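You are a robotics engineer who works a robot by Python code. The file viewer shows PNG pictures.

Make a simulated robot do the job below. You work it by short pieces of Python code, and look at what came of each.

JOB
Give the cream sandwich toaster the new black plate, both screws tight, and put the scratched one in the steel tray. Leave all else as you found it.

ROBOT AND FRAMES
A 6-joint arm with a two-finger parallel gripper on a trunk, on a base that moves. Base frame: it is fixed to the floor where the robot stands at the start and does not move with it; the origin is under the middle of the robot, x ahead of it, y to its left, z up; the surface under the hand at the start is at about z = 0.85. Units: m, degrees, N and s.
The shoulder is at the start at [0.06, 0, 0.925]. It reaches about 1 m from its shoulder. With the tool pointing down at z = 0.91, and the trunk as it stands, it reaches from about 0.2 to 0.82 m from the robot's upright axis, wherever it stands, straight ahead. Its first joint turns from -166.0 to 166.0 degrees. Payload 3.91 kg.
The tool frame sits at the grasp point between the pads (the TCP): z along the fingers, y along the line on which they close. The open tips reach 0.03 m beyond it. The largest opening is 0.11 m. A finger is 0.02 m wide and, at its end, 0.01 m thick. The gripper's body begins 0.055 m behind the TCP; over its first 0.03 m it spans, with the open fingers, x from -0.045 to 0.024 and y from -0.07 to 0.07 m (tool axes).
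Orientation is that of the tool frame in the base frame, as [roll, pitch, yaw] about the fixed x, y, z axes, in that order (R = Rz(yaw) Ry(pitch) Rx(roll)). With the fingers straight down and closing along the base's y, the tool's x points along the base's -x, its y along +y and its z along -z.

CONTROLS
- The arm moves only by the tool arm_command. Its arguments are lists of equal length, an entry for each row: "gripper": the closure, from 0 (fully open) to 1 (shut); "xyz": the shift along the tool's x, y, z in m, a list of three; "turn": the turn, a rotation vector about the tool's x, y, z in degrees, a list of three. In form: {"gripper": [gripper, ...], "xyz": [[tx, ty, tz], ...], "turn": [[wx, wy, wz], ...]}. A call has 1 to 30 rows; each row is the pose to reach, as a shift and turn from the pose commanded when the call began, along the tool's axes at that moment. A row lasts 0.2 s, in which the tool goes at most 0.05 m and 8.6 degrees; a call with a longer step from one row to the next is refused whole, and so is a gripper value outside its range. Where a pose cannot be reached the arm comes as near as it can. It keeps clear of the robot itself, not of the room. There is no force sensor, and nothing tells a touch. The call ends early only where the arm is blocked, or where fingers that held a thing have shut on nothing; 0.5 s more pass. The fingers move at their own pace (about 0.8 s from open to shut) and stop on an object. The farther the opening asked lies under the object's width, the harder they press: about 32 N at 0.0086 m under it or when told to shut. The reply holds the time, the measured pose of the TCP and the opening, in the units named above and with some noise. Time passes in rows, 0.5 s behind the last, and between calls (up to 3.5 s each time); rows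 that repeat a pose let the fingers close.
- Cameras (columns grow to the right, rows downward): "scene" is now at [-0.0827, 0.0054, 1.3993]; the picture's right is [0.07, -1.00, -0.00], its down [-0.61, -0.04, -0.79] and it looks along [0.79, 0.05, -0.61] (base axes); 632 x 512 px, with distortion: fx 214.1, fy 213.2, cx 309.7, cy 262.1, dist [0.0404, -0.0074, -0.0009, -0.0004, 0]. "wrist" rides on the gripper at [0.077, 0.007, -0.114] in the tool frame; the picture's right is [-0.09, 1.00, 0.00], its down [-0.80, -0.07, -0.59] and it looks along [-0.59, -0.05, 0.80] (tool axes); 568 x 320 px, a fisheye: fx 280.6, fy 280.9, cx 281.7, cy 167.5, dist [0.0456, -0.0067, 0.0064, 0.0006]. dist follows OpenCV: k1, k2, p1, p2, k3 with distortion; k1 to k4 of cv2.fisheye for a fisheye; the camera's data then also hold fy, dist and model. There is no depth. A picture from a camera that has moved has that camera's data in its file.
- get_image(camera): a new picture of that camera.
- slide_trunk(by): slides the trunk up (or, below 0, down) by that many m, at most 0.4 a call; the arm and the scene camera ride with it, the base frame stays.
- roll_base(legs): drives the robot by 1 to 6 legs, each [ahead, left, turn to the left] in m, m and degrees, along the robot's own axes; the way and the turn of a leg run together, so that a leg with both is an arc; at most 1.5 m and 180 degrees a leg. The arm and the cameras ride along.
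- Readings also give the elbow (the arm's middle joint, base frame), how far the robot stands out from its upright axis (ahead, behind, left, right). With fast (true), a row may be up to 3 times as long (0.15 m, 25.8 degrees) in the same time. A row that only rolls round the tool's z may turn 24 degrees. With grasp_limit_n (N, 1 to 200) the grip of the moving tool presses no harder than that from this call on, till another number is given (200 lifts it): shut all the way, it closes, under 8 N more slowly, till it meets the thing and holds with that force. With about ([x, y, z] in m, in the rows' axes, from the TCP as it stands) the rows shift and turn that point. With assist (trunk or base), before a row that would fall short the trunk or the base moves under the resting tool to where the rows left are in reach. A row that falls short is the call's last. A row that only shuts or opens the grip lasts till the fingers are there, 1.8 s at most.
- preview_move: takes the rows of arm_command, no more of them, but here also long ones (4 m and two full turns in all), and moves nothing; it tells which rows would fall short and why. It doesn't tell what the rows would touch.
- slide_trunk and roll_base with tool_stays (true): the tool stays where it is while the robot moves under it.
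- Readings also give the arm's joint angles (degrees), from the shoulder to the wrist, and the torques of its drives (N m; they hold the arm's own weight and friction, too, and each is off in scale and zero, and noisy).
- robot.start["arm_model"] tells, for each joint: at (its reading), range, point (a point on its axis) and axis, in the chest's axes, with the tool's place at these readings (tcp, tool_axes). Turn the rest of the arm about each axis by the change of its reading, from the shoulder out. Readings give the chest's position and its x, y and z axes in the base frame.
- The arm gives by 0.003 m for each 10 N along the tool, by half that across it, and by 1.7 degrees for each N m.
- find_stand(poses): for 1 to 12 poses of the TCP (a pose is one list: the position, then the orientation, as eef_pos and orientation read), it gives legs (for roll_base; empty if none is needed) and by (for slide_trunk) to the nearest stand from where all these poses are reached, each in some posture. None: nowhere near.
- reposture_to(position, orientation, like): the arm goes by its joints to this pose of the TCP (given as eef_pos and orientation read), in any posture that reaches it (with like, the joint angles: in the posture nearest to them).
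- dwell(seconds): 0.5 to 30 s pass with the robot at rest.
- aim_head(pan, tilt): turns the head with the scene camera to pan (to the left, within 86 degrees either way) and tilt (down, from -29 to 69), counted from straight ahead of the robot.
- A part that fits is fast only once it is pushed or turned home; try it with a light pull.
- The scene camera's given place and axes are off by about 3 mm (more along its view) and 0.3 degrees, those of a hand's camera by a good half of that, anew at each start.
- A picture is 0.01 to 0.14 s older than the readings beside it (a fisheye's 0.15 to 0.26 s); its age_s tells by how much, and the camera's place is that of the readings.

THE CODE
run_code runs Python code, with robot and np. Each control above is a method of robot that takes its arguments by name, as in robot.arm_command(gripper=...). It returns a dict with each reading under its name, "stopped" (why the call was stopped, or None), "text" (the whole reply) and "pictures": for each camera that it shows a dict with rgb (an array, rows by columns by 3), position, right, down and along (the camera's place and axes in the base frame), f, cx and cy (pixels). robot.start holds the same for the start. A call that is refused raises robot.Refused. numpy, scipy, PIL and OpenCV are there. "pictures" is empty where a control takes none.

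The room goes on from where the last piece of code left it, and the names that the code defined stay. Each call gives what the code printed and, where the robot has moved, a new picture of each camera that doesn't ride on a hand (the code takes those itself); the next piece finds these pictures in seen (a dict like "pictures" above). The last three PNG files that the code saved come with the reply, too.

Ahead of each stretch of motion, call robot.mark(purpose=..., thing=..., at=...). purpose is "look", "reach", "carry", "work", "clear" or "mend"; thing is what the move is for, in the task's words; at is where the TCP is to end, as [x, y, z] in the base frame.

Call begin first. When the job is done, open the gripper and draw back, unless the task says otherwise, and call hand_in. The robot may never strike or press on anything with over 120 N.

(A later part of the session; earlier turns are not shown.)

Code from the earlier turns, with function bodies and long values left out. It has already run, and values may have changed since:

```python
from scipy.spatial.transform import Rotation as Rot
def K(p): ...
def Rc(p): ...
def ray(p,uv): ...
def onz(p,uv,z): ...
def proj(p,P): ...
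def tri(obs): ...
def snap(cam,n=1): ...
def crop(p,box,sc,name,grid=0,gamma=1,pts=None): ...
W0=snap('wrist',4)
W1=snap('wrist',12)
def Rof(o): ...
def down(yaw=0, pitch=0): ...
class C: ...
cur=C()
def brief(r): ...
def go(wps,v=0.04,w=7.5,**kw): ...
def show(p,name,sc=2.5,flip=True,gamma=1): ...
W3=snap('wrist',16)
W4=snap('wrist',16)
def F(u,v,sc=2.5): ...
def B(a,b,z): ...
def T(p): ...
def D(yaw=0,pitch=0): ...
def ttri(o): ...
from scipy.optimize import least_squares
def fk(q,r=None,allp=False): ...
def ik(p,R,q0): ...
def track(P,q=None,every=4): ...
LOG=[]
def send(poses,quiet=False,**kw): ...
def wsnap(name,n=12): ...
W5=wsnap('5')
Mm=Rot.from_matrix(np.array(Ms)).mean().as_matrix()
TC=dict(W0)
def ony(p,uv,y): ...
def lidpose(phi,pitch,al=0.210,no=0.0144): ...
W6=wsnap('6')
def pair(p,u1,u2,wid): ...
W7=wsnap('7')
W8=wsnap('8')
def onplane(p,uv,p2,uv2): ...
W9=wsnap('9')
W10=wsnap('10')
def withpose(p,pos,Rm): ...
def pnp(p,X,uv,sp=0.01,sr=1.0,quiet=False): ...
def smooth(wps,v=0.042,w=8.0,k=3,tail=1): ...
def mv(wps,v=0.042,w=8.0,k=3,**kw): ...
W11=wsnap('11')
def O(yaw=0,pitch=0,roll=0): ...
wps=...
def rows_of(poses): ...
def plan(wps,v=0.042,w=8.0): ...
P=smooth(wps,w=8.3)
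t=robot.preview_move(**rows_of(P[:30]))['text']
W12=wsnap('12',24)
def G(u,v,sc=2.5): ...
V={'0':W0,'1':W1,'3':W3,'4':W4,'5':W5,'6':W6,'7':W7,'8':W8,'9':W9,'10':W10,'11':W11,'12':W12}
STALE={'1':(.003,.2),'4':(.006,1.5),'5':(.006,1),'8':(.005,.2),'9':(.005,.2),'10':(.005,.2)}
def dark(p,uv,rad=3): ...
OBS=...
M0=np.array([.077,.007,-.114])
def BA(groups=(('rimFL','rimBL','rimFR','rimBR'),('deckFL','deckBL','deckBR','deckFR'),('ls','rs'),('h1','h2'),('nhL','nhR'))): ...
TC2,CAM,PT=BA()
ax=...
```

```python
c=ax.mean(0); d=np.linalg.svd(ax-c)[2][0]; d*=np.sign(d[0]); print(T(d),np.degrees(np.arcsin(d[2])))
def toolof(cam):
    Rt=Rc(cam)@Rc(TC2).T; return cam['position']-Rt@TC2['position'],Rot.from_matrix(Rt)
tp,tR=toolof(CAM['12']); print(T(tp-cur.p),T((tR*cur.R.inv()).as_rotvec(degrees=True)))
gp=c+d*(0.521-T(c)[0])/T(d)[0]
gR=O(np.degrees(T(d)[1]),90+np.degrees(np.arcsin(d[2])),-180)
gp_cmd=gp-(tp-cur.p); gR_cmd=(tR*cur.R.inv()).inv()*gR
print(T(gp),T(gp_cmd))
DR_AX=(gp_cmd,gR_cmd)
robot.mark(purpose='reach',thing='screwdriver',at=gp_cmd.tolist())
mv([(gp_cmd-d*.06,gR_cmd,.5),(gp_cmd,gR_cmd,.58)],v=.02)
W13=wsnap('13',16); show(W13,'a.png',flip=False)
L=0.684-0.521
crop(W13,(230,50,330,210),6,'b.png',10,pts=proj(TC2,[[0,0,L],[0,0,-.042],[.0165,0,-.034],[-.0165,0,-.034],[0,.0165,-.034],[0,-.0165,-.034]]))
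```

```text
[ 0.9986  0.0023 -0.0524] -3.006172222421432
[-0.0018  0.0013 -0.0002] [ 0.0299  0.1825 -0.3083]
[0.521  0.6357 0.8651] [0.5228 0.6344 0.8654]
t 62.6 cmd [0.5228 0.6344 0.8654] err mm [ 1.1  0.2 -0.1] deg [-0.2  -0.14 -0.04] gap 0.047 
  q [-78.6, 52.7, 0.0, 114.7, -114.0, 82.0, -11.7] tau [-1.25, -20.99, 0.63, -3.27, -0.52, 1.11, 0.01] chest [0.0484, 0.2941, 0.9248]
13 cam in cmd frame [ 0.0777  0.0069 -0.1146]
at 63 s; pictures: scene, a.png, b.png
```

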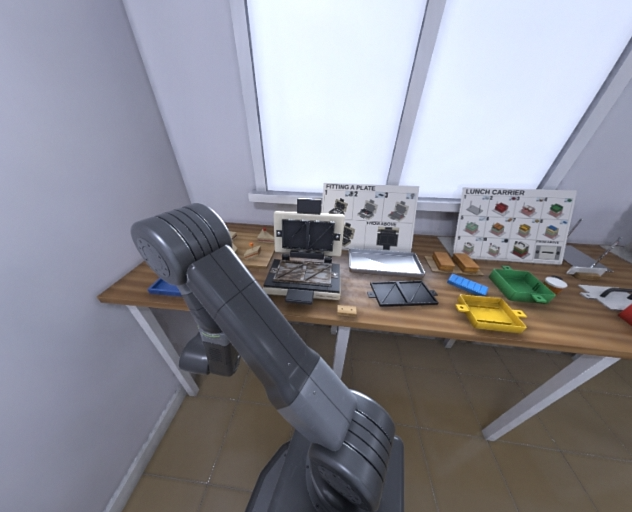

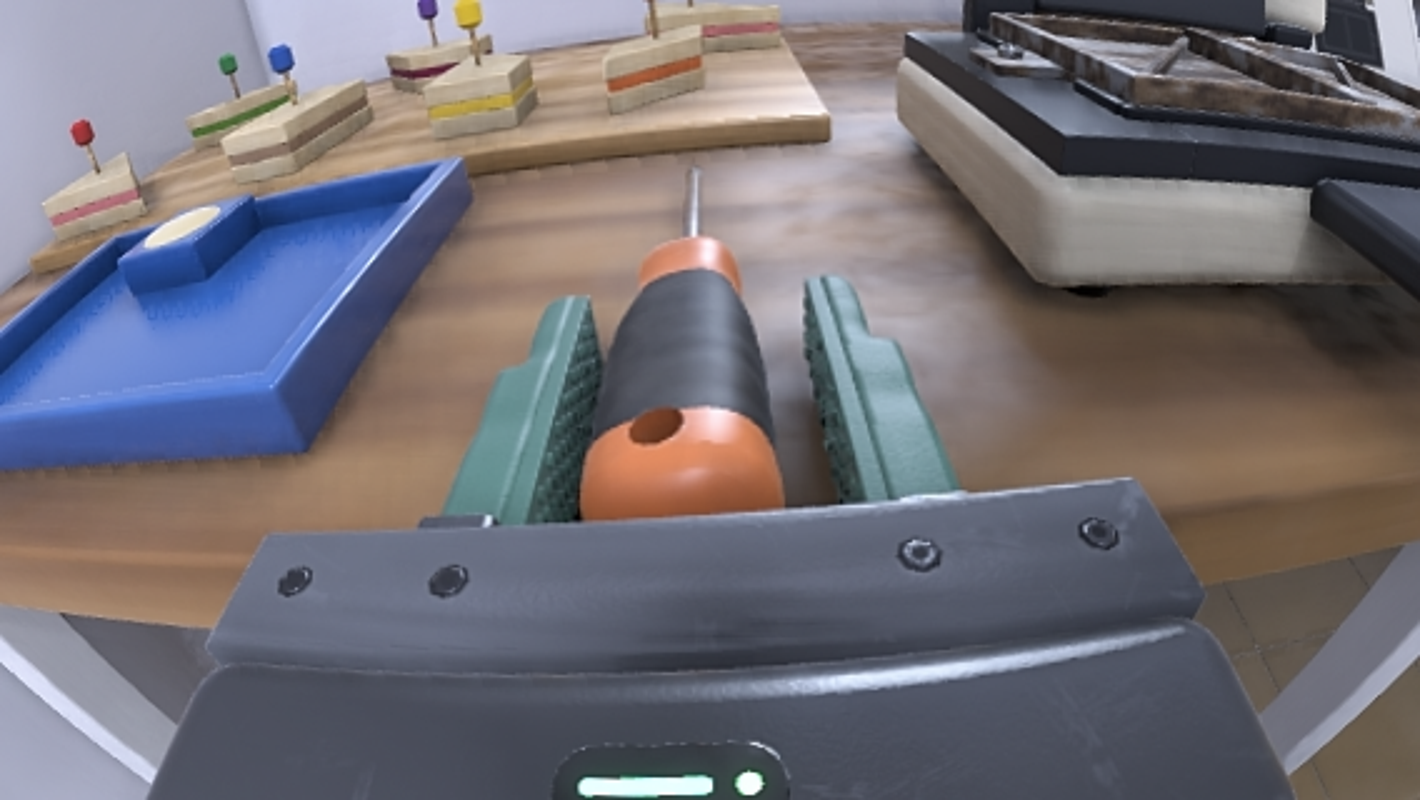

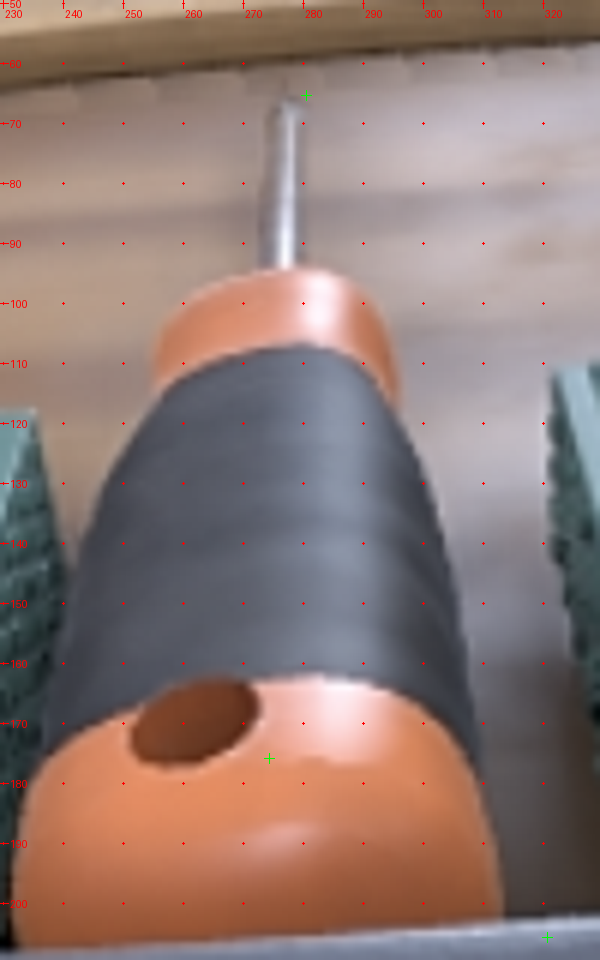

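```python
p=cur.p+B(0,.0015,0)
DR_AX=(p,cur.R)
r=send([(p,cur.R,.62),(p,cur.R,1.0)],grasp_limit_n=200)
W14=wsnap('14',16)
crop(W14,(230,50,330,210),6,'b.png',10,pts=proj(TC2,[[0,0,L],[0,0,.07],[0,0,.11]]))
crop(W14,(265,55,295,100),20,'a.png',5,pts=proj(TC2,[[0,0,L],[0,0,.07],[0,0,.11]]))
```

```text
t 63.5 cmd [0.5228 0.6359 0.8654] err mm [1.2 0.3 0.8] deg [-0.27 -0.14 -0.13] gap 0.0328 
  q [-78.8, 52.9, 0.0, 114.3, -113.9, 82.1, -11.9] tau [-1.1, -20.67, 0.98, -2.65, -0.39, 0.61, -0.02] chest [0.0482, 0.294, 0.9248]
14 cam in cmd frame [ 0.0763  0.008  -0.1154]
at 64 s; pictures: scene, b.png, a.png
```

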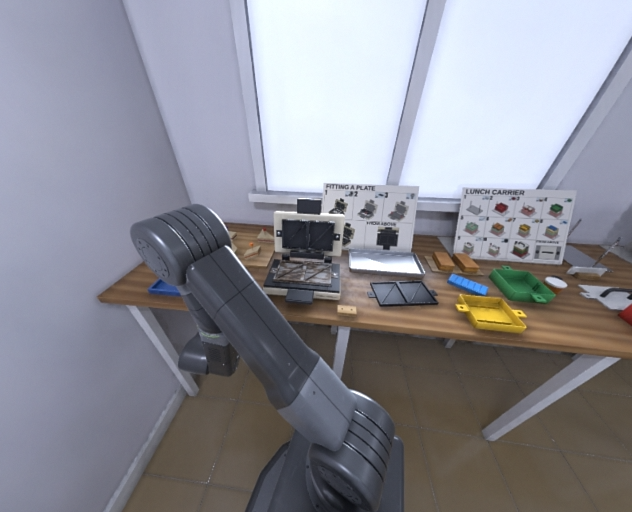

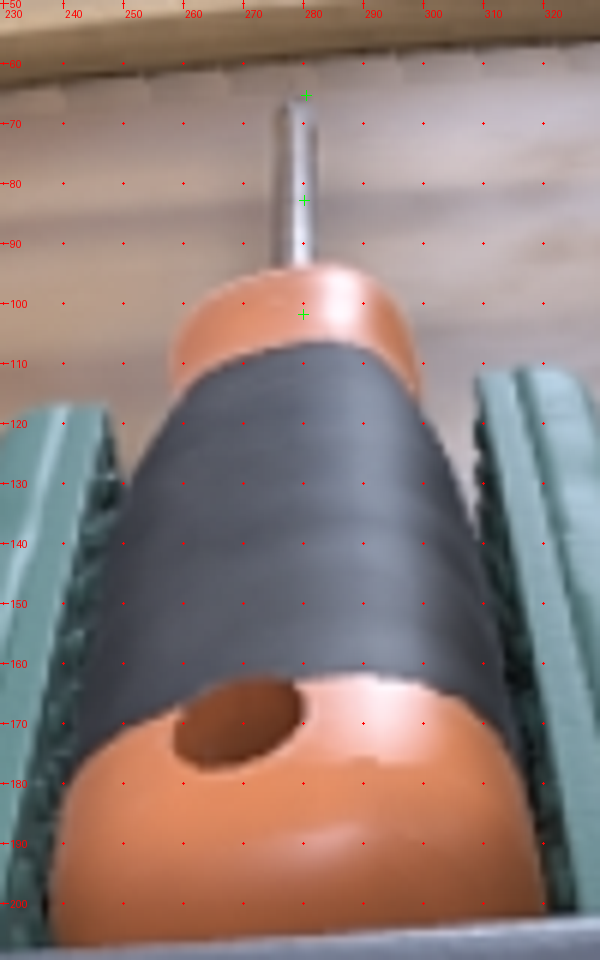

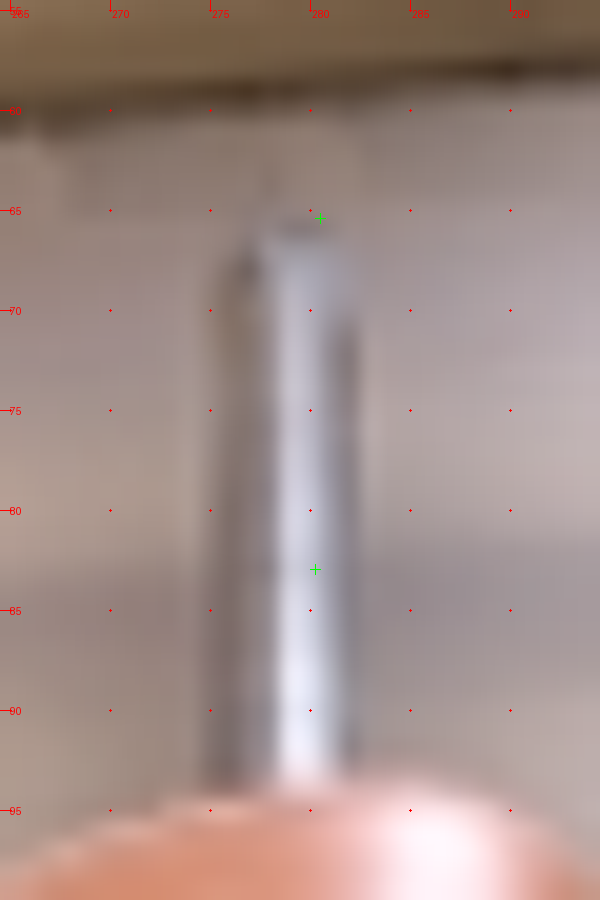

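```python
def tipw(a,b,z,R,g=None,v=None,off=None):
    off=np.array([0,0,L]) if off is None else off
    w=(B(a,b,z)-R.apply(off),R,g); return w+(v,) if v else w
wps=[(cur.p+B(-.003,0,.035),None,None,.02),tipw(.675,.63,.925,O(0,80,-170)),tipw(.668,.61,.945,O(0,62,-135)),tipw(.66,.58,.95,O(0,40,-90)),tipw(.655,.545,.945,O(0,18,-45)),tipw(.653,.526,.93,O(0,3,-10)),tipw(.6525,.5225,.919,O(0,0,0),None,.008)]
P=smooth(wps,w=8.3); print(len(P)); track(P,every=6)
t=robot.preview_move(**rows_of(P[:30]))['text']; print(t)
if 'every row' in t:
    robot.mark(purpose='carry',thing='screwdriver to the left screw',at=P[-1][0].tolist())
    send(P)
    W15=wsnap('15',16); show(W15,'a.png',flip=False)
    crop(W15,(255,40,305,90),18,'b.png',5,pts=proj(TC2,[[0,0,L]]))
    SB=snap('scene',8); crop(SB,(220,180,350,320),7,'c.png',10)
```

```text
30
0 [0.522 0.636 0.874] [ -79.   51.    0.  115. -114.   81.  -12.] 0.0
6 [0.52  0.618 0.994] [-80.  27.   0. 113. -92.  60. -13.] 0.0
12 [0.545 0.59  1.057] [-76.  17.   0.  99. -55.  55. -12.] 0.0
18 [0.586 0.558 1.091] [-65.  18.   0.  80. -23.  68.  -4.] 0.0
24 [0.636 0.53  1.094] [-52.  27.   0.  61.  -4.  88.  22.] 0.0
29 [0.652 0.522 1.082] [-49.  31.   0.  56.   0.  93.  36.] 0.0
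every row is in reach
t 70.2 cmd [0.6525 0.5225 1.082 ] err mm [ 0.   1.6 -1.3] deg [-0.3  0.2  0.2] gap 0.0328 
  q [-49.5, 31.2, 0.0, 55.8, -0.2, 93.2, 35.8] tau [-1.31, -22.16, 0.47, -14.47, -1.58, -0.11, 0.03] chest [0.0479, 0.2932, 0.9249]
15 cam in cmd frame [ 0.0782  0.0073 -0.1144]
at 70 s; pictures: scene, a.png, b.png, c.png
```

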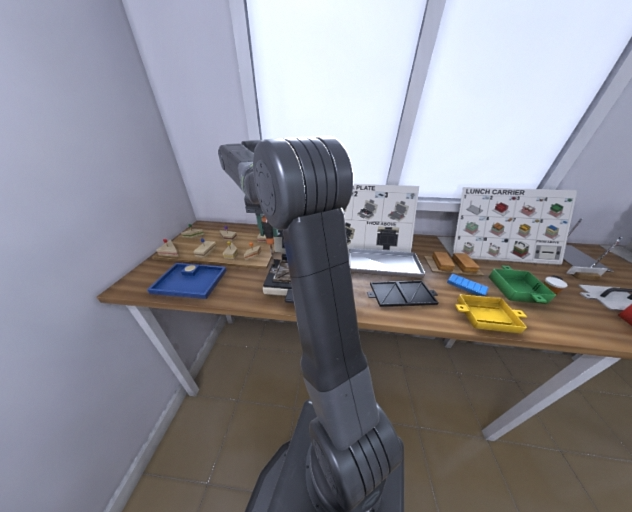

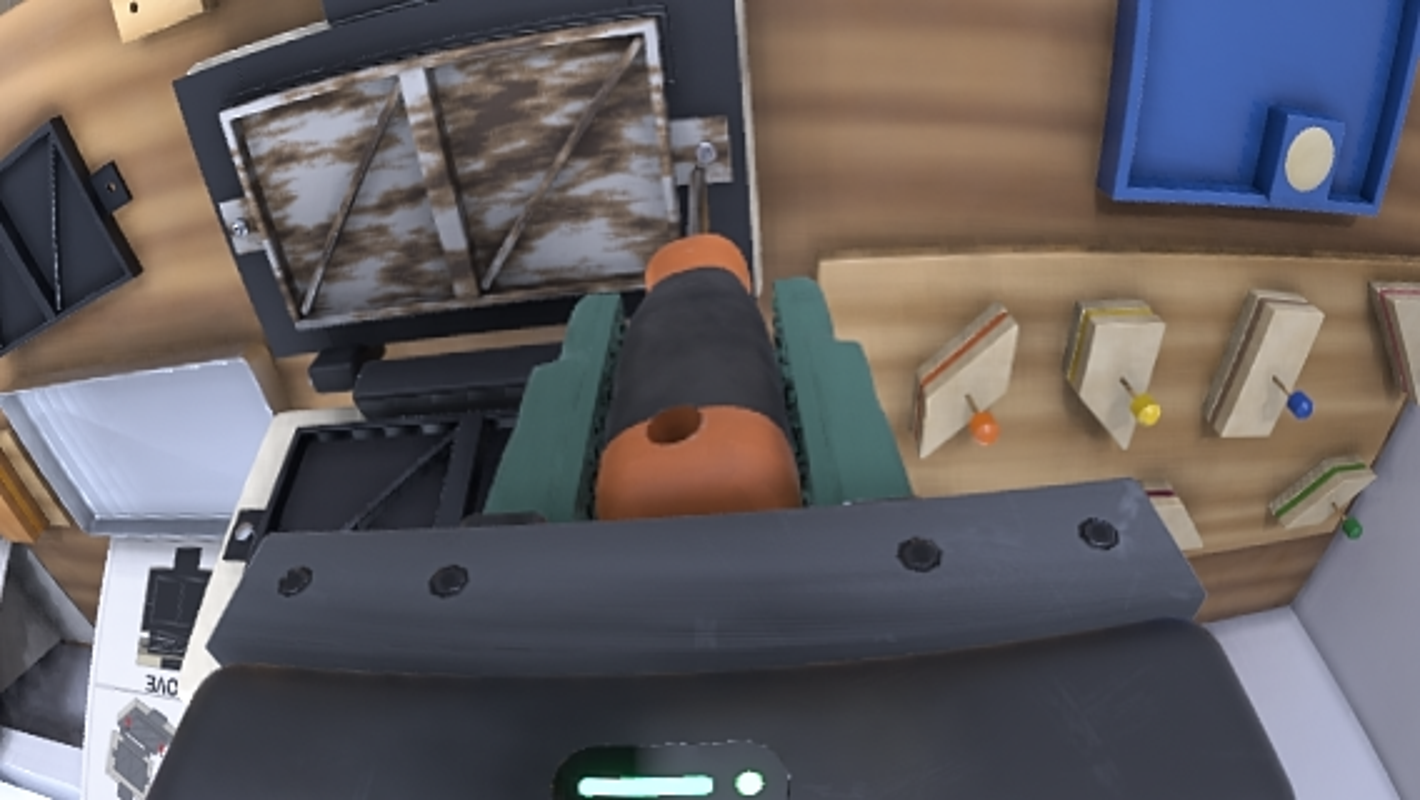

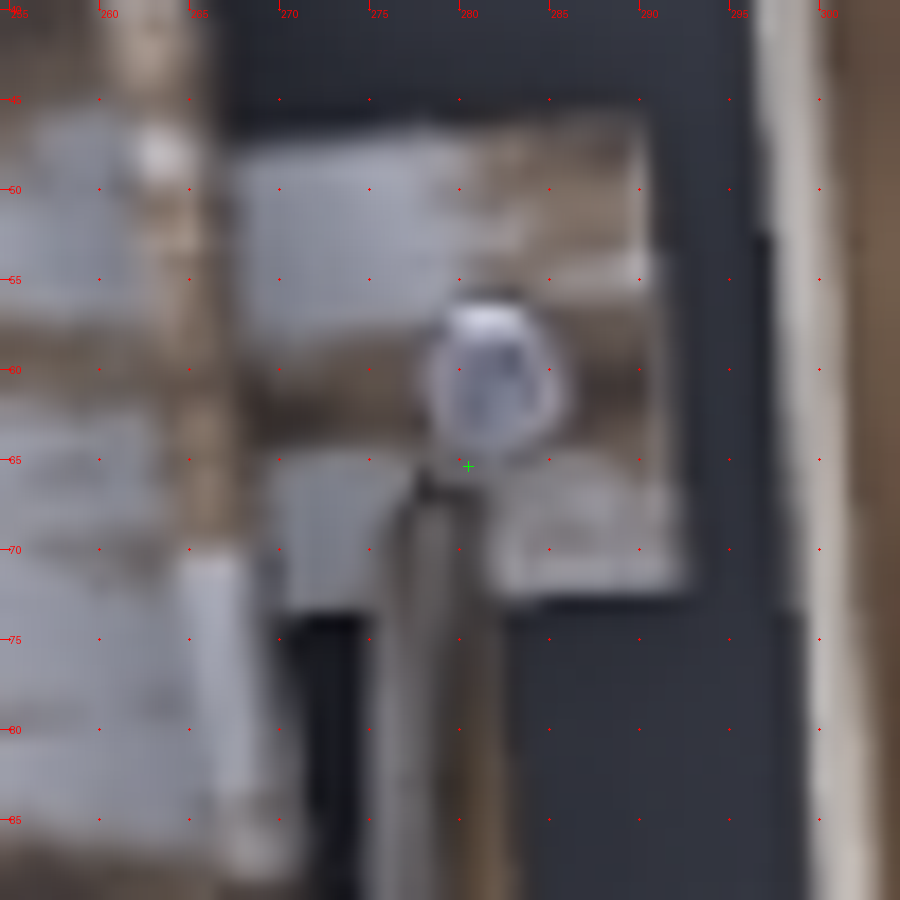

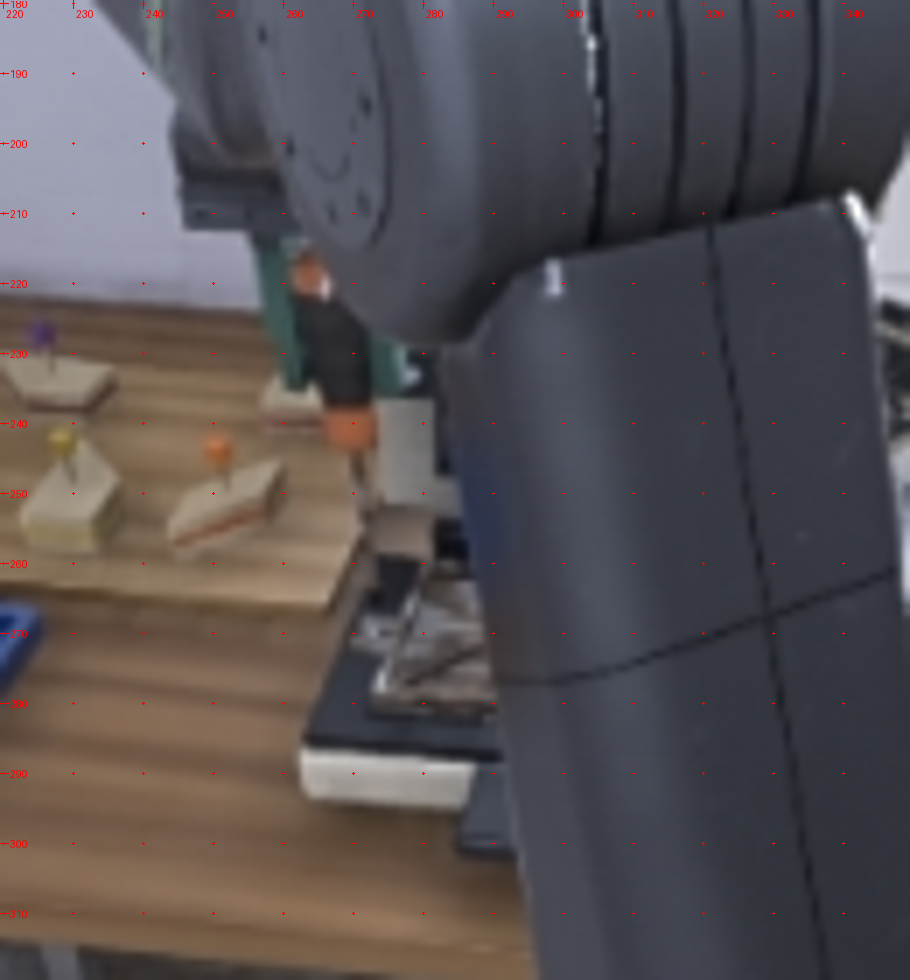

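```python
def rollP(p,R,ang,g=None,step=23.0,ease=(.7,.25,.05)):
    g=cur.g if g is None else g
    n=int(np.ceil(abs(ang)/step)); inc=np.convolve(np.full(n,ang/n),ease)
    return [(p,R*Rot.from_euler('z',a,degrees=True),g) for a in np.cumsum(inc)]
_rows=rows_of
def rows_of(poses):
    d=_rows(poses); d['xyz']=np.round(d['xyz'],7).tolist(); d['turn']=np.round(d['turn'],5).tolist(); return d
robot.mark(purpose='work',thing='left screw (wind the wrist up to unscrew)',at=cur.p.tolist())
send(rollP(cur.p,cur.R,125,ease=(.6,.3,.09,.01)))
W16=wsnap('16',16); show(W16,'a.png',flip=False)
crop(W16,(255,40,305,90),18,'b.png',5,pts=proj(TC2,[[0,0,L]]))
```

```text
t 72.2 cmd [0.6525 0.5225 1.082 ] err mm [ 0.   1.2 -0.4] deg [-0.36  0.01  0.1 ] gap 0.0328 
  q [-49.5, 31.3, 0.0, 55.6, -0.3, 93.2, 160.8] tau [-1.47, -22.62, 0.78, -14.37, -1.43, -0.2, 0.01] chest [0.0479, 0.2932, 0.9249]
16 cam in cmd frame [ 0.0774  0.0047 -0.1134]
at 72 s; pictures: scene, a.png, b.png
```

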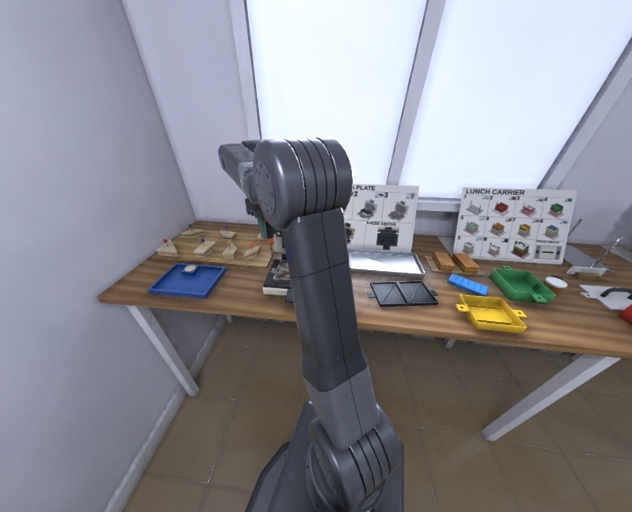

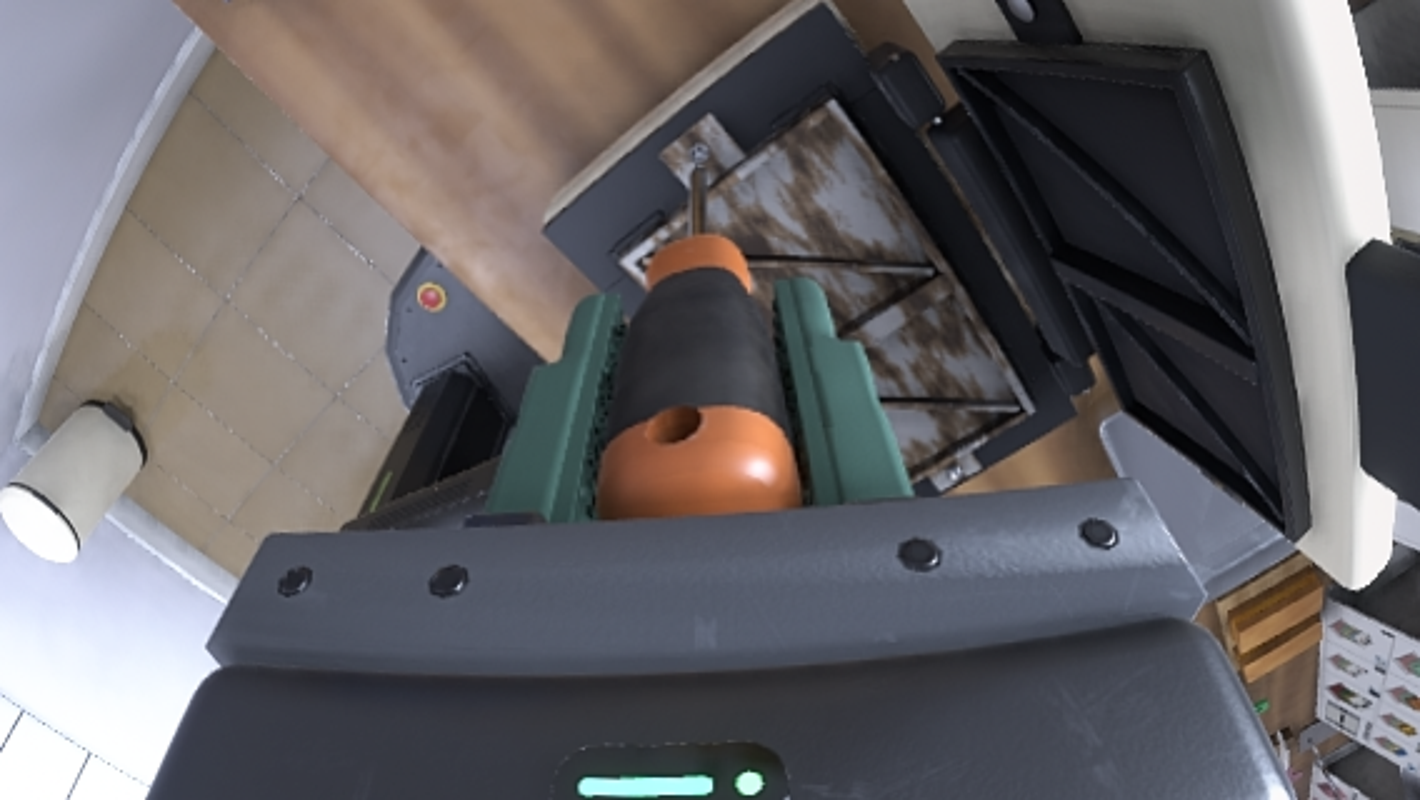

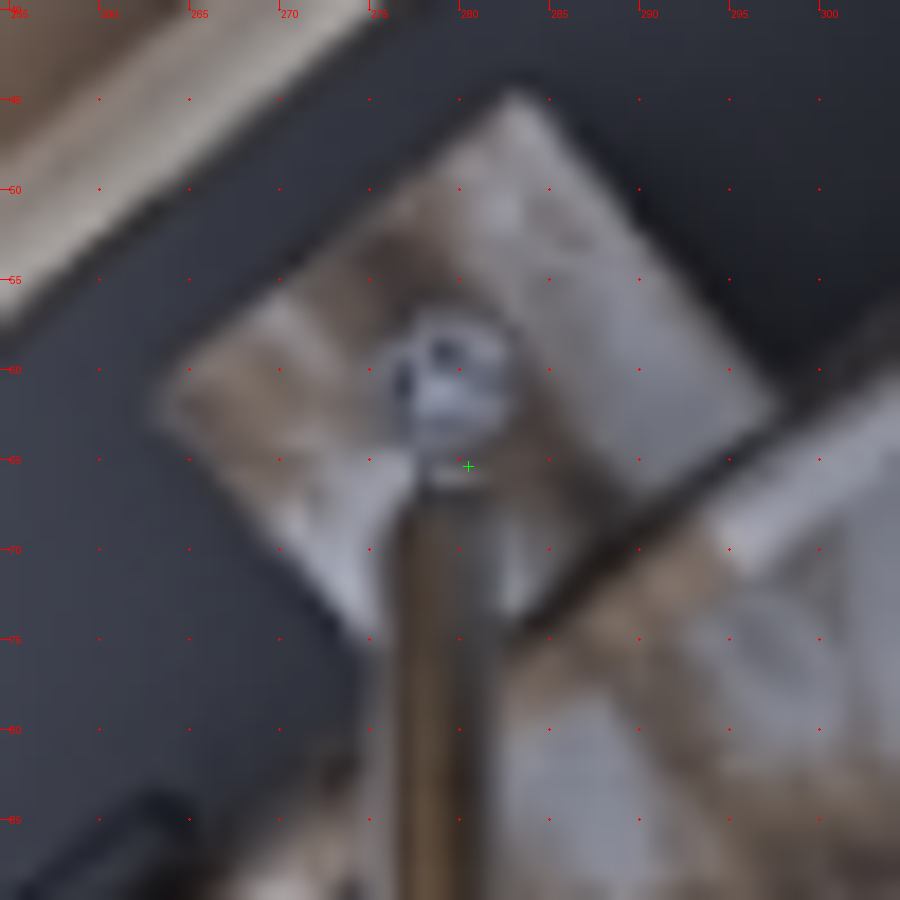

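```python
zs=0.1733
s1=onz(TC2,[(281.9,60.7)],zs)[0]; s2=onz(TC2,[(279.3,60.6)],zs)[0]
Q=Rot.from_euler('z',-125,degrees=True).as_matrix()[:2,:2]
c0=np.linalg.solve(np.eye(2)-Q,s2[:2]-Q@s1[:2]); print(s1,s2,'axis',c0)
print('tip',onz(TC2,[(278.8,67.3),(278.8,66)],L),onz(TC2,[(278.8,69.7)],L-.008), 'ferrule',onz(TC2,[(258,111),(298.5,112),(279,93.3)],.054))
V.update({'13':W13,'15':W15,'16':W16})
for n,o in {'purple':{'13':G(427,7)},'green':{'13':G(227,63),'15':G(1353,527)},'yellow':{'13':G(468,12),'15':G(1146,409)},'blue':{'13':G(280,58),'15':G(1300,404)},'orange':{'15':G(985,427)},
 'btBR':{'13':G(462,157),'15':G(1113,201)},'btFR':{'13':G(307,452)},'deckFL':{'13':G(1066,137),'16':G(542,230)},'deckBL':{'13':G(905,33),'16':G(822,1)},'deckFR':{'15':G(173,81)},'deckBR':{'15':G(273,357)},
 'ls':{'13':G(1010,45),'15':(281.9,60.7),'16':(279.3,60.6)},'rs':{'15':G(238,229)},'rimFL':{'15':G(656,17),'16':G(617,262)},'rimFR':{'15':G(219,113)},'rimBR':{'15':G(297,330),'16':G(1035,411)},'rimBL':{'13':G(991,13),'16':G(833,98)},
 'h1':{'15':G(133,7)},'nhL':{'15':G(111,187)}}.items(): OBS[n].update(o)
OBS['h2']['15']=OBS['h1'].pop('15'); OBS['deckBL'].pop('4')
TC3,CAM,PT=BA()
print(onz(TC3,[(278.8,67.3),(278.8,66)],L))
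crop(W10,(448,148,473,173),30,'a.png',5)
crop(np.hstack([W[ 'rgb'][58:80,270:290] for W in (W14,W15,W16)]),(0,0,60,22),22,'b.png')
```

```text
[0.002  0.0016 0.1733] [ 0.0023 -0.0011  0.1733] axis [0.0015 0.0002]
tip [[-0.0018 -0.0019  0.163 ]
 [-0.0005 -0.0018  0.163 ]] [[-0.0019 -0.0018  0.155 ]] ferrule [[ 0.0018 -0.0142  0.054 ]
 [-0.0013  0.012   0.054 ]
 [ 0.0128  0.0006  0.054 ]]
mount [ 0.0782  0.008  -0.1129] [-0.1  -0.21  0.  ] [ 0.0001 -0.0002]
0 [ 0.4 -0.3 -0. ] [-0.01 -0.01 -0.03]
1 [ 1.8  2.8 -2.6] [ 0.   -0.02  0.06]
3 [-1.4  0.2 -0.5] [-0.05  0.    0.12]
4 [-0.8  3.1  0.6] [-0.9   0.44 -0.54]
5 [-4.  -0.4 -0.8] [-0.12 -0.6  -0.05]
6 [ 1.4 -0.5 -0. ] [-0.01 -0.03 -0.03]
7 [ 0.8 -0.5  0.5] [ 0.06 -0.04 -0.06]
8 [-0.9  0.1 -0.3] [ 0.04 -0.   -0.11]
9 [-0.9  0.2 -0.4] [-0.  0.  0.]
10 [-1.3  5.6  2.3] [ 0.13 -0.02 -0.21]
11 [-0.8 -0.5 -0.9] [-0.05  0.02  0.02]
12 [-0.8  1.1  0.7] [0.01 0.   0.03]
13 [-0.7 -0.4  0.5] [ 0.02 -0.01 -0.08]
15 [ 0.9  0.5 -0.7] [ 0.01  0.   -0.04]
16 [ 0.2 -0.2  0.5] [0.   0.01 0.12]
purple [0.9226 0.8225 0.9233] [0.1, 0.2, 0.1, 0.4, 0.3, 0.1, 0.1]
green [0.9194 0.9986 0.9234] [0.1, 0.2, 0.2, 0.1, 0.2]
yellow [0.7878 0.749  0.9232] [0.5, 0.2, 0.4, 0.6, 0.3, 0.3, 0.0, 0.2]
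blue [0.7933 0.8684 0.9235] [0.2, 0.2, 0.2, 0.2, 0.2]
orange [0.7927 0.6548 0.9218] [0.1, 0.3, 0.1, 0.1]
red [0.9323 0.6381 0.9223] [0.2, 0.1, 0.2, 0.0]
btBR [0.6894 0.7324 0.8718] [1.2, 0.1, 0.3, 0.3, 0.8]
btFR [0.5297 0.7329 0.8523] [0.0, 0.5, 0.2, 0.3]
deckFL [0.5732 0.5403 0.9005] [0.9, 0.2, 0.3, 0.7, 0.5, 1.0]
deckBL [0.7291 0.5408 0.9006] [0.2, 0.3, 0.4, 0.1]
deckBR [0.7288 0.2793 0.9006] [1.3, 0.1, 0.3, 0.6]
deckFR [0.574  0.2799 0.9006] [0.1, 0.4, 0.4]
ls [0.6511 0.524  0.9088] [0.5, 0.6, 0.3, 0.7, 1.0, 0.6]
rs [0.6511 0.2965 0.9088] [0.2, 0.4, 0.0, 0.5]
rimFL [0.594  0.5102 0.9131] [1.1, 0.3, 0.3, 1.2, 0.4]
rimBL [0.7083 0.5095 0.9132] [0.3, 0.5, 0.2, 0.3, 0.4]
rimFR [0.5939 0.3109 0.9132] [0.4, 0.4, 0.6, 0.6]
rimBR [0.708  0.3106 0.9131] [0.3, 0.0, 0.6, 0.7, 1.1]
earB [0.6652 0.2865 0.9049] [0.5, 0.2, 0.3]
earF [0.6364 0.2868 0.9054] [0.7, 0.3, 0.5]
nhL [0.6197 0.1641 0.8549] [0.2, 0.3, 0.3, 0.1, 0.3]
nhR [ 0.6596 -0.0602  0.8549] [0.0, 0.0]
h1 [0.5281 0.2677 0.8655] [0.1, 0.1]
h2 [0.5279 0.2379 0.8655] [0.1, 0.1, 0.3]
knob [0.8521 0.3184 0.8674] [0.7, 0.5, 0.3]
card [0.9087 0.3747 0.8551] [0.3, 0.2]
dhole [0.4937 0.6379 0.8826] [0.3, 0.2]
dtip [0.6836 0.6358 0.8565] [0.2, 0.2]
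[[-0.0017 -0.0017  0.163 ]
 [-0.0003 -0.0015  0.163 ]]
at 72 s; pictures: a.png, b.png
```

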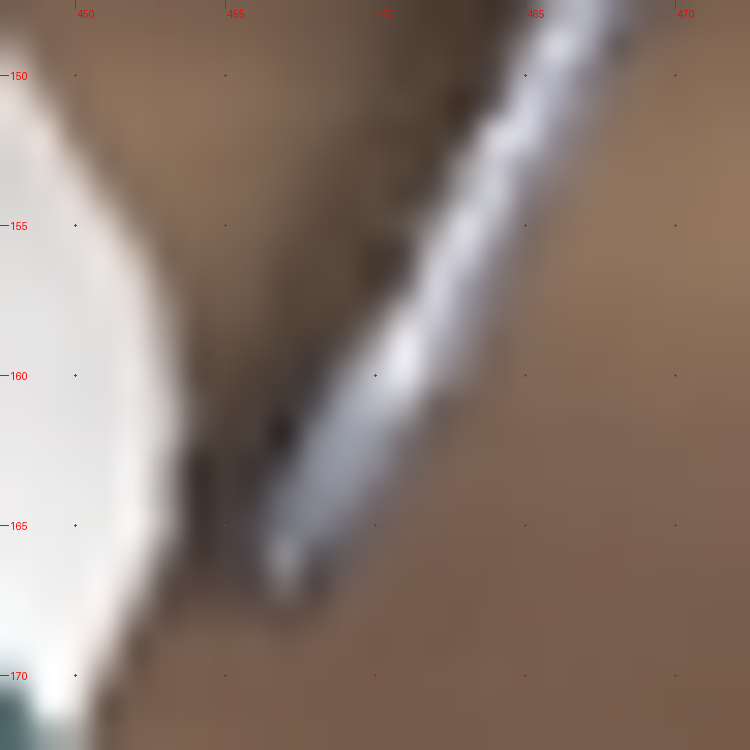

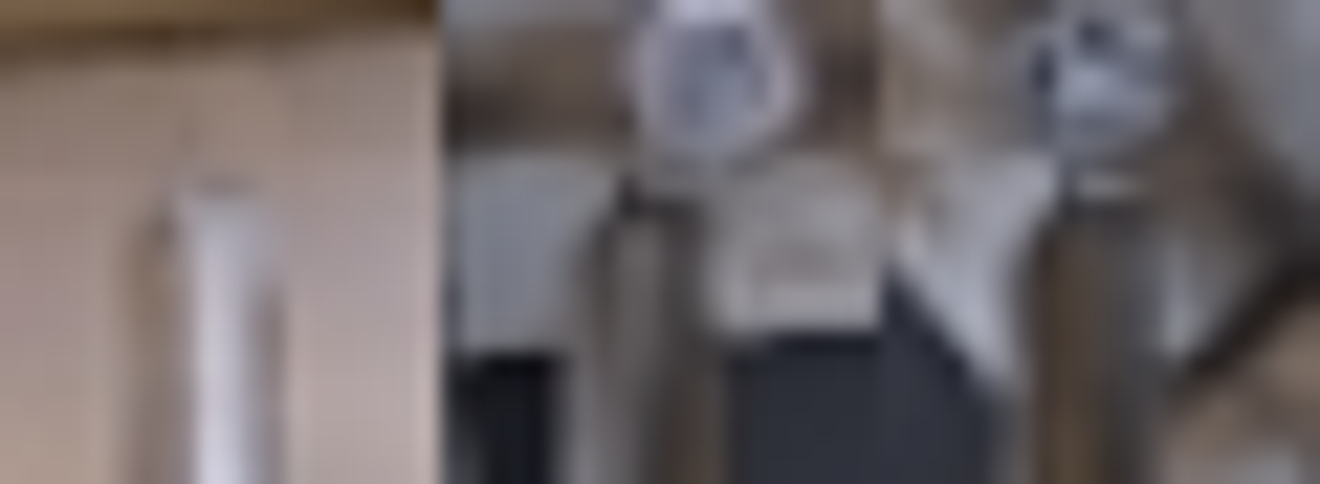

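```python
def align(a,b):
    a=a/np.linalg.norm(a); b=b/np.linalg.norm(b); v=np.cross(a,b); return Rot.from_rotvec(v/np.linalg.norm(v)*np.arcsin(np.linalg.norm(v)))
print([T(toolof(CAM[k])[0]) for k in ('15','16')])
TC4=withpose(TC3,TC3['position'],align(ray(TC3,[(280.7,61.7)])[0],np.array([0,0,.1735])-TC3['position']).as_matrix()@Rc(TC3))
OFF=onz(TC4,[(278.7,66.7)],L)[0]; print(OFF)
def setoff(o):
    global OFF,RD
    OFF=np.array(o); RD=align(np.array([0,0,1.]),OFF-np.array([0,-.0003,0]))
setoff(OFF)
TILT=Rot.from_rotvec(B(.25,-.1,0),degrees=True)
def dpose(s,dz,roll,g=1.0):
    R=TILT*O(0,0,roll)*RD.inv(); return (B(s[0],s[1],s[2]+dz)-R.apply(OFF),R,g)
def seen_at(p,uv,z):  # pixel -> table frame, in commanded coordinates
    cam=withpose(p,p['cp']+p['cR'].apply(TC4['position']),p['cR'].as_matrix()@Rc(TC4)); return T(onz(cam,uv,z))
a1=seen_at(W15,[(281.9,61.1)],.9085)[0]; a2=seen_at(W16,[(279.3,61.0)],.9085)[0]; print(a1,a2)
SLs=(a1+a2)/2
robot.mark(purpose='work',thing='left screw (seat the screwdriver)',at=dpose(SLs,0,125)[0].tolist())
send([dpose(SLs,z,125) for z in (.007,.004,.0022,.002)])
W17=wsnap('17',16); crop(W17,(255,40,305,90),18,'b.png',5,pts=proj(TC4,[OFF]))
```

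```text
[array([0.6521, 0.5229, 1.0821]), array([0.6513, 0.523 , 1.0827])]
[-0.0021 -0.0022  0.163 ]
[0.652  0.5238 0.9085] [0.6519 0.524  0.9085]
t 73.1 cmd [0.6519 0.523  1.0735] err mm [0.8 0.9 0.9] deg [-0.26  0.18  0.1 ] gap 0.0328 
  q [-49.6, 30.7, 0.0, 57.8, -0.3, 90.6, 160.9] tau [-0.98, -21.89, 0.25, -14.86, -1.44, -0.15, -0.02] chest [0.0479, 0.2932, 0.9249]
17 cam in cmd frame [ 0.0765  0.0059 -0.1141]
at 73 s; pictures: scene, b.png
```

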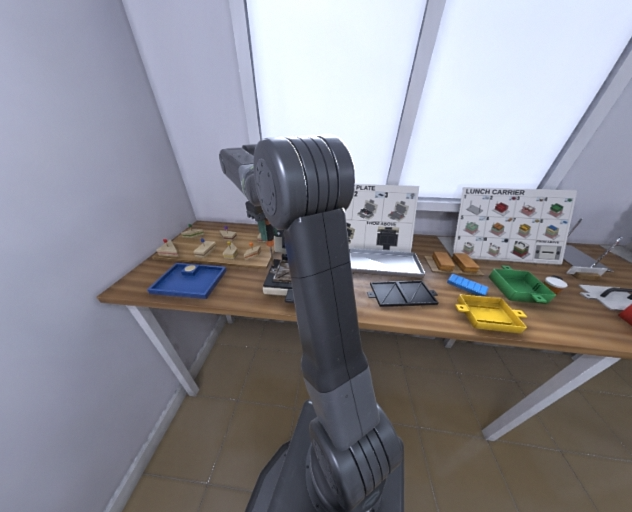

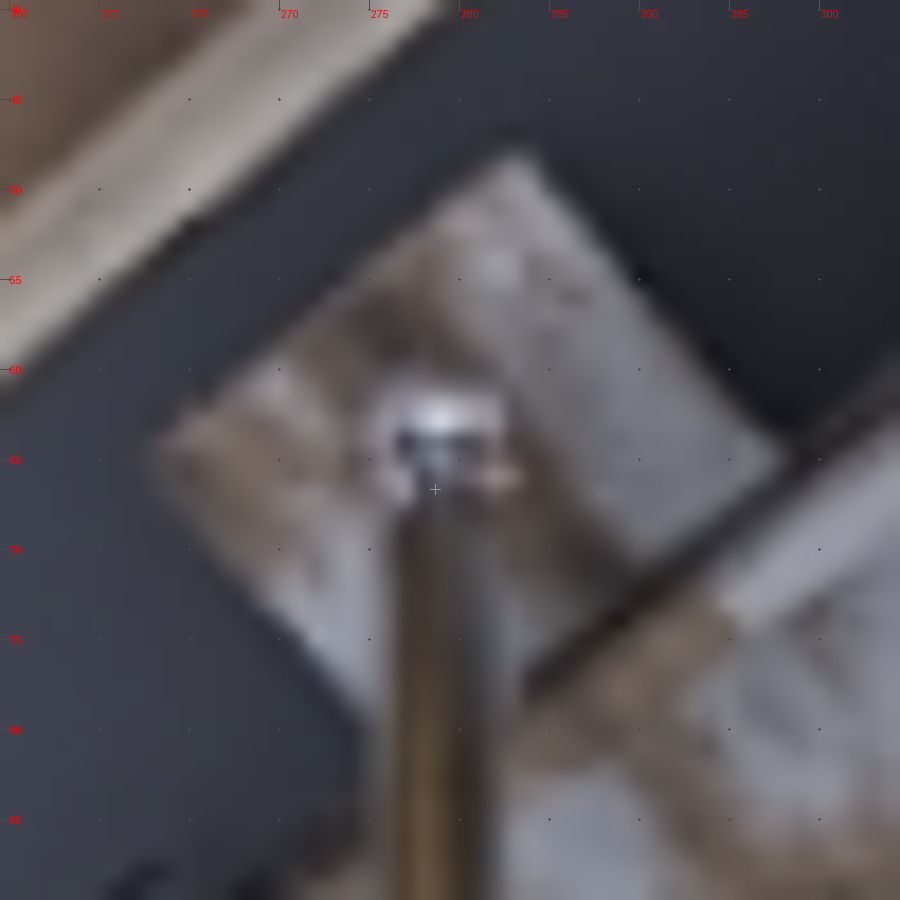

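```python
def tiperr(i=-1):
    cp,cR,rr=LOG[i]; P,RR=fk(rr['joint angles'],rr); Rm=Rof(rr['orientation'])
    e1=P+RR.apply(OFF)-cp-cR.apply(OFF); e2=np.array(rr['eef_pos'])+Rm.apply(OFF)-cp-cR.apply(OFF)
    return (T(e1)*1e3).round(1),(T(e2)*1e3).round(1)
for i in (-3,-2,-1): print(tiperr(i))
print(seen_at(W17,[(279.3,64.3)],.9085))
for W,uv in ((W15,[(290.3,45.7),(292.7,72.5)]),(W16,[(263,61.8),(283,44.3)]),(W17,[(262.5,64.7),(283.3,47.6)])): print(seen_at(W,uv,.905).ravel())
print(tiperr(-1), T(cur.R.apply([1,0,0])))
```

```text
(array([-1.6,  1.3,  0.3]), array([-0.5,  0.7, -1.3]))
(array([-0.1,  1.5,  0.7]), array([ 0. ,  0.1, -0.4]))
(array([-1.9,  1.2,  1. ]), array([0.3, 0.2, 0.9]))
[[0.6537 0.525  0.9085]]
[0.6372 0.5337 0.905  0.6664 0.534  0.905 ]
[0.6378 0.5337 0.905  0.6657 0.5345 0.905 ]
[0.6399 0.5351 0.905  0.6673 0.535  0.905 ]
(array([-1.9,  1.2,  1. ]), array([0.3, 0.2, 0.9])) [0.5734 0.8191 0.0177]
at 73 s; pictures: none, as the robot has not moved
```

```python
cor=np.array([.0018,.0010,0])
send([dpose(SLs+cor,z,125) for z in (.0012,0,-.002,-.0037,-.004)])
W18=wsnap('18',16); crop(W18,(255,40,305,90),18,'b.png',5,pts=proj(TC4,[OFF])); print(tiperr())
```

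```text
t 74.2 cmd [0.6537 0.524  1.0675] err mm [0.1 1.5 2.2] deg [-0.45  0.43  0.1 ] gap 0.0328 
  q [-49.6, 31.2, 0.0, 57.8, -0.3, 90.3, 160.9] tau [-1.54, -19.6, 0.51, -14.19, -1.31, -0.56, -0.05] chest [0.0477, 0.2931, 0.9249]
18 cam in cmd frame [ 0.0784  0.0045 -0.1146]
(array([-2.5,  1.2,  2.5]), array([-1.1,  0.2,  2.2]))
at 74 s; pictures: scene, b.png
```

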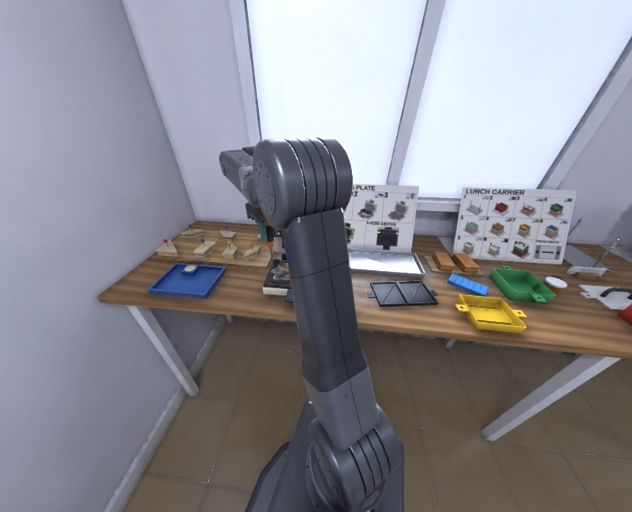

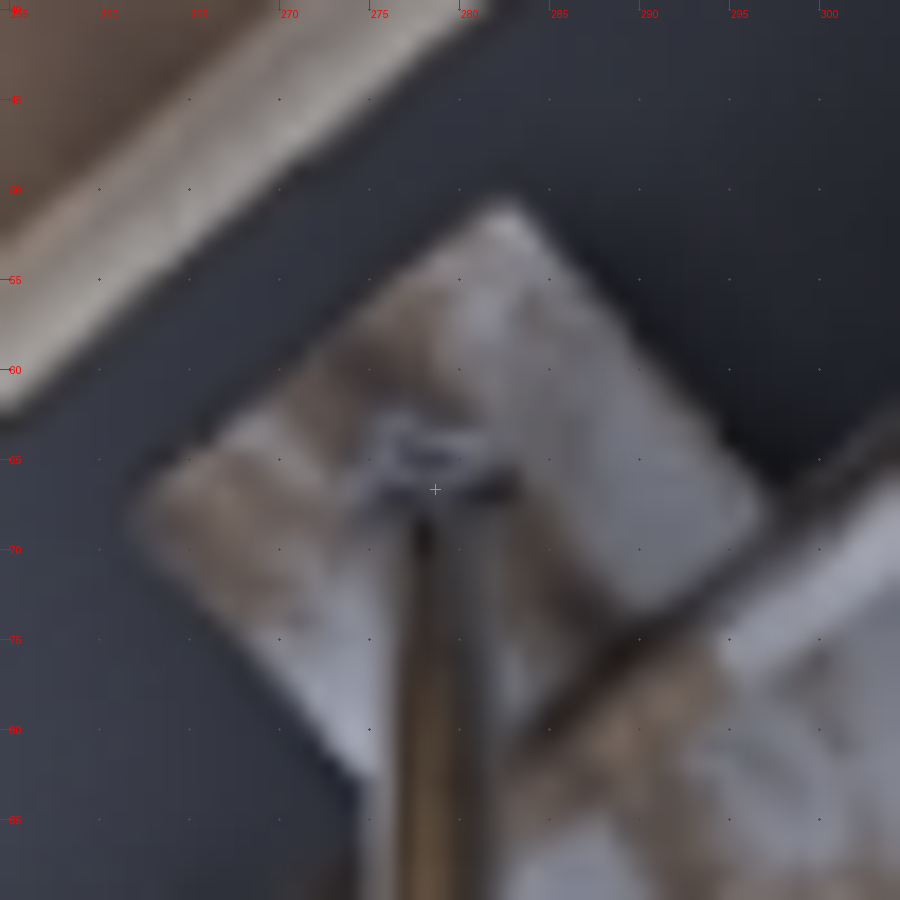

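```python
def angles(a0,a1,step=23.,ease=(.55,.33,.10,.02)):
    n=int(np.ceil(abs(a1-a0)/step)); return a0+np.cumsum(np.convolve(np.full(n,(a1-a0)/n),ease))
Sc=SLs+cor*.5
robot.mark(purpose='work',thing='left screw (unscrew)',at=dpose(Sc,-.004,0)[0].tolist())
send([dpose(Sc,-.005,a) for a in angles(125,0,8.4)])
W19=wsnap('19',16); crop(W19,(255,40,305,90),18,'b.png',5,pts=proj(TC4,[OFF])); print(tiperr())
try: print(robot.preview_move(**rows_of([dpose(Sc,-.005,a) for a in angles(0,-195)]))['text'])
except Exception as e: print(e)
```

```text
t 78.1 cmd [0.6525 0.524  1.0665] err mm [-0.8  0.3  2.1] deg [-0.61  0.15  0.1 ] gap 0.0328 
  q [-49.3, 31.7, 0.0, 57.0, 0.8, 91.7, 35.7] tau [-1.04, -18.35, 0.74, -12.59, -0.45, -0.57, -0.06] chest [0.0476, 0.2928, 0.9249]
19 cam in cmd frame [ 0.0782  0.0084 -0.1151]
(array([-2.1,  1. ,  2.6]), array([-1.2, -1.4,  2.1]))
every row is in reach
at 78 s; pictures: scene, b.png
```

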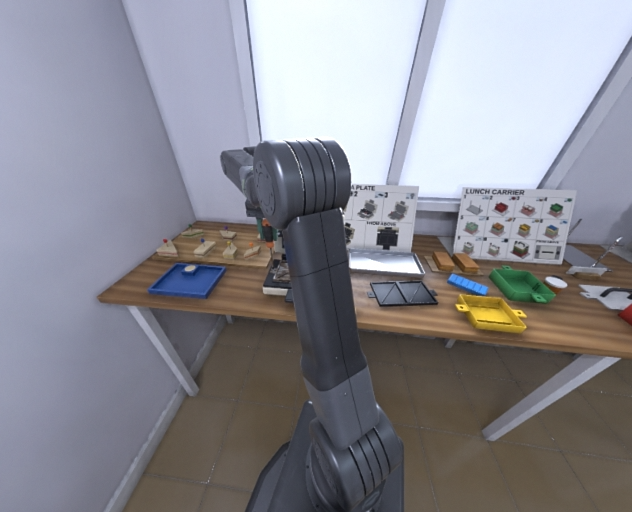

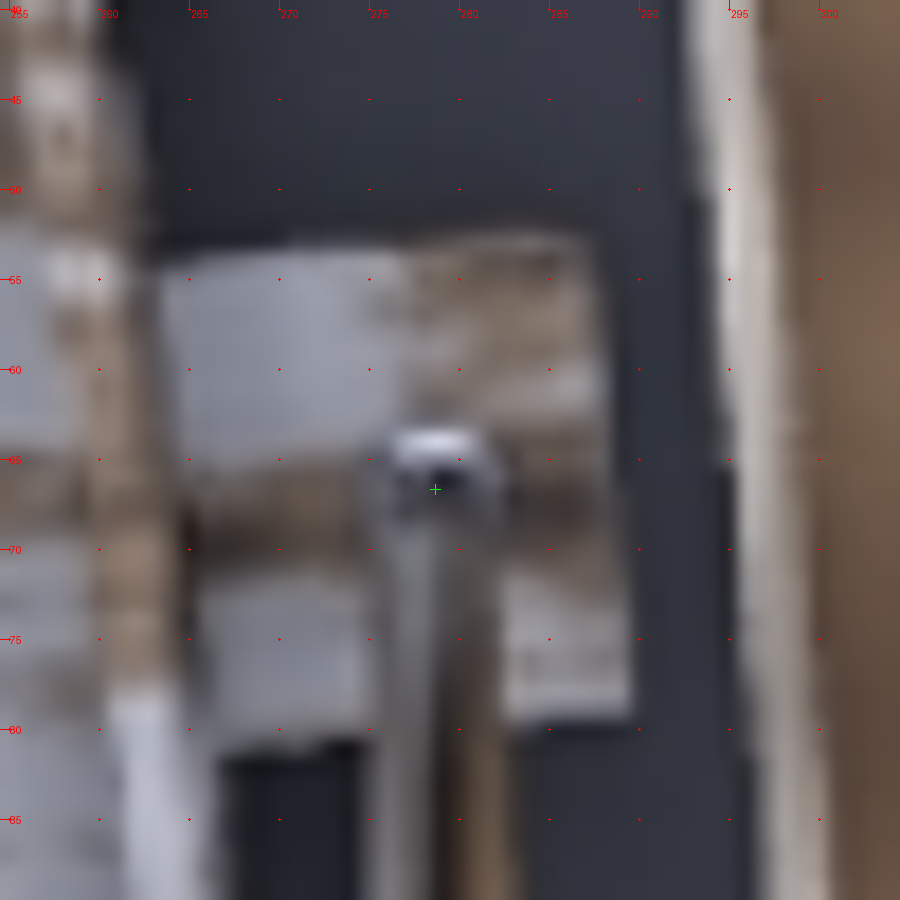

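```python
FAST={}
def rsend(P,**kw):
    global FAST
    try: return send(P,**FAST,**kw)
    except robot.Refused as e:
        print('refused',e); FAST={'fast':True}; return send(P,**FAST,**kw)
Sc=SLs+np.array([.0009,0,0])
rsend([dpose(Sc,-.0045,a) for a in angles(0,-195)])
W20=wsnap('20',12); print(tiperr())
send([dpose(Sc,z,-195) for z in (0,.004,.0058,.006)])
W21=wsnap('21',12); print(tiperr())
def strip(Ws,name,box=(257,43,301,87),sc=14):
    crop(np.hstack([W['rgb'][box[1]:box[3],box[0]:box[2]] for W in Ws]),(0,0,(box[2]-box[0])*len(Ws),box[3]-box[1]),sc,name,pts=[proj(TC4,[OFF])[0]-np.array(box[:2])+np.array([i*(box[2]-box[0]),0]) for i in range(len(Ws))])
strip([W20,W21],'a.png'); crop(W21,(255,40,305,90),18,'b.png',5)
```

```text
t 80.7 cmd [0.6526 0.5229 1.067 ] err mm [-0.   1.9  2.7] deg [0.01 0.12 0.4 ] gap 0.0328 
  q [-49.8, 31.0, 0.0, 58.3, -0.8, 89.9, -159.2] tau [-1.07, -18.17, 0.41, -11.42, -1.09, -0.17, -0.01] chest [0.0476, 0.293, 0.9249]
20 cam in cmd frame [ 0.0763  0.0054 -0.1151]
(array([-1.2,  2.7,  2.3]), array([-0.4,  1.9,  2.7]))
t 81.5 cmd [0.6526 0.5229 1.0775] err mm [0.7 1.8 0.2] deg [-0.26 -0.05  0.09] gap 0.0328 
  q [-49.7, 30.8, 0.0, 57.1, -0.8, 91.4, -159.0] tau [-1.14, -21.15, 0.83, -15.16, -1.6, -0.05, 0.08] chest [0.0479, 0.2932, 0.9249]
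21 cam in cmd frame [ 0.0752  0.0054 -0.1144]
(array([-1.2,  1.4,  1.1]), array([0.8, 1.1, 0.2]))
at 82 s; pictures: scene, a.png, b.png
```

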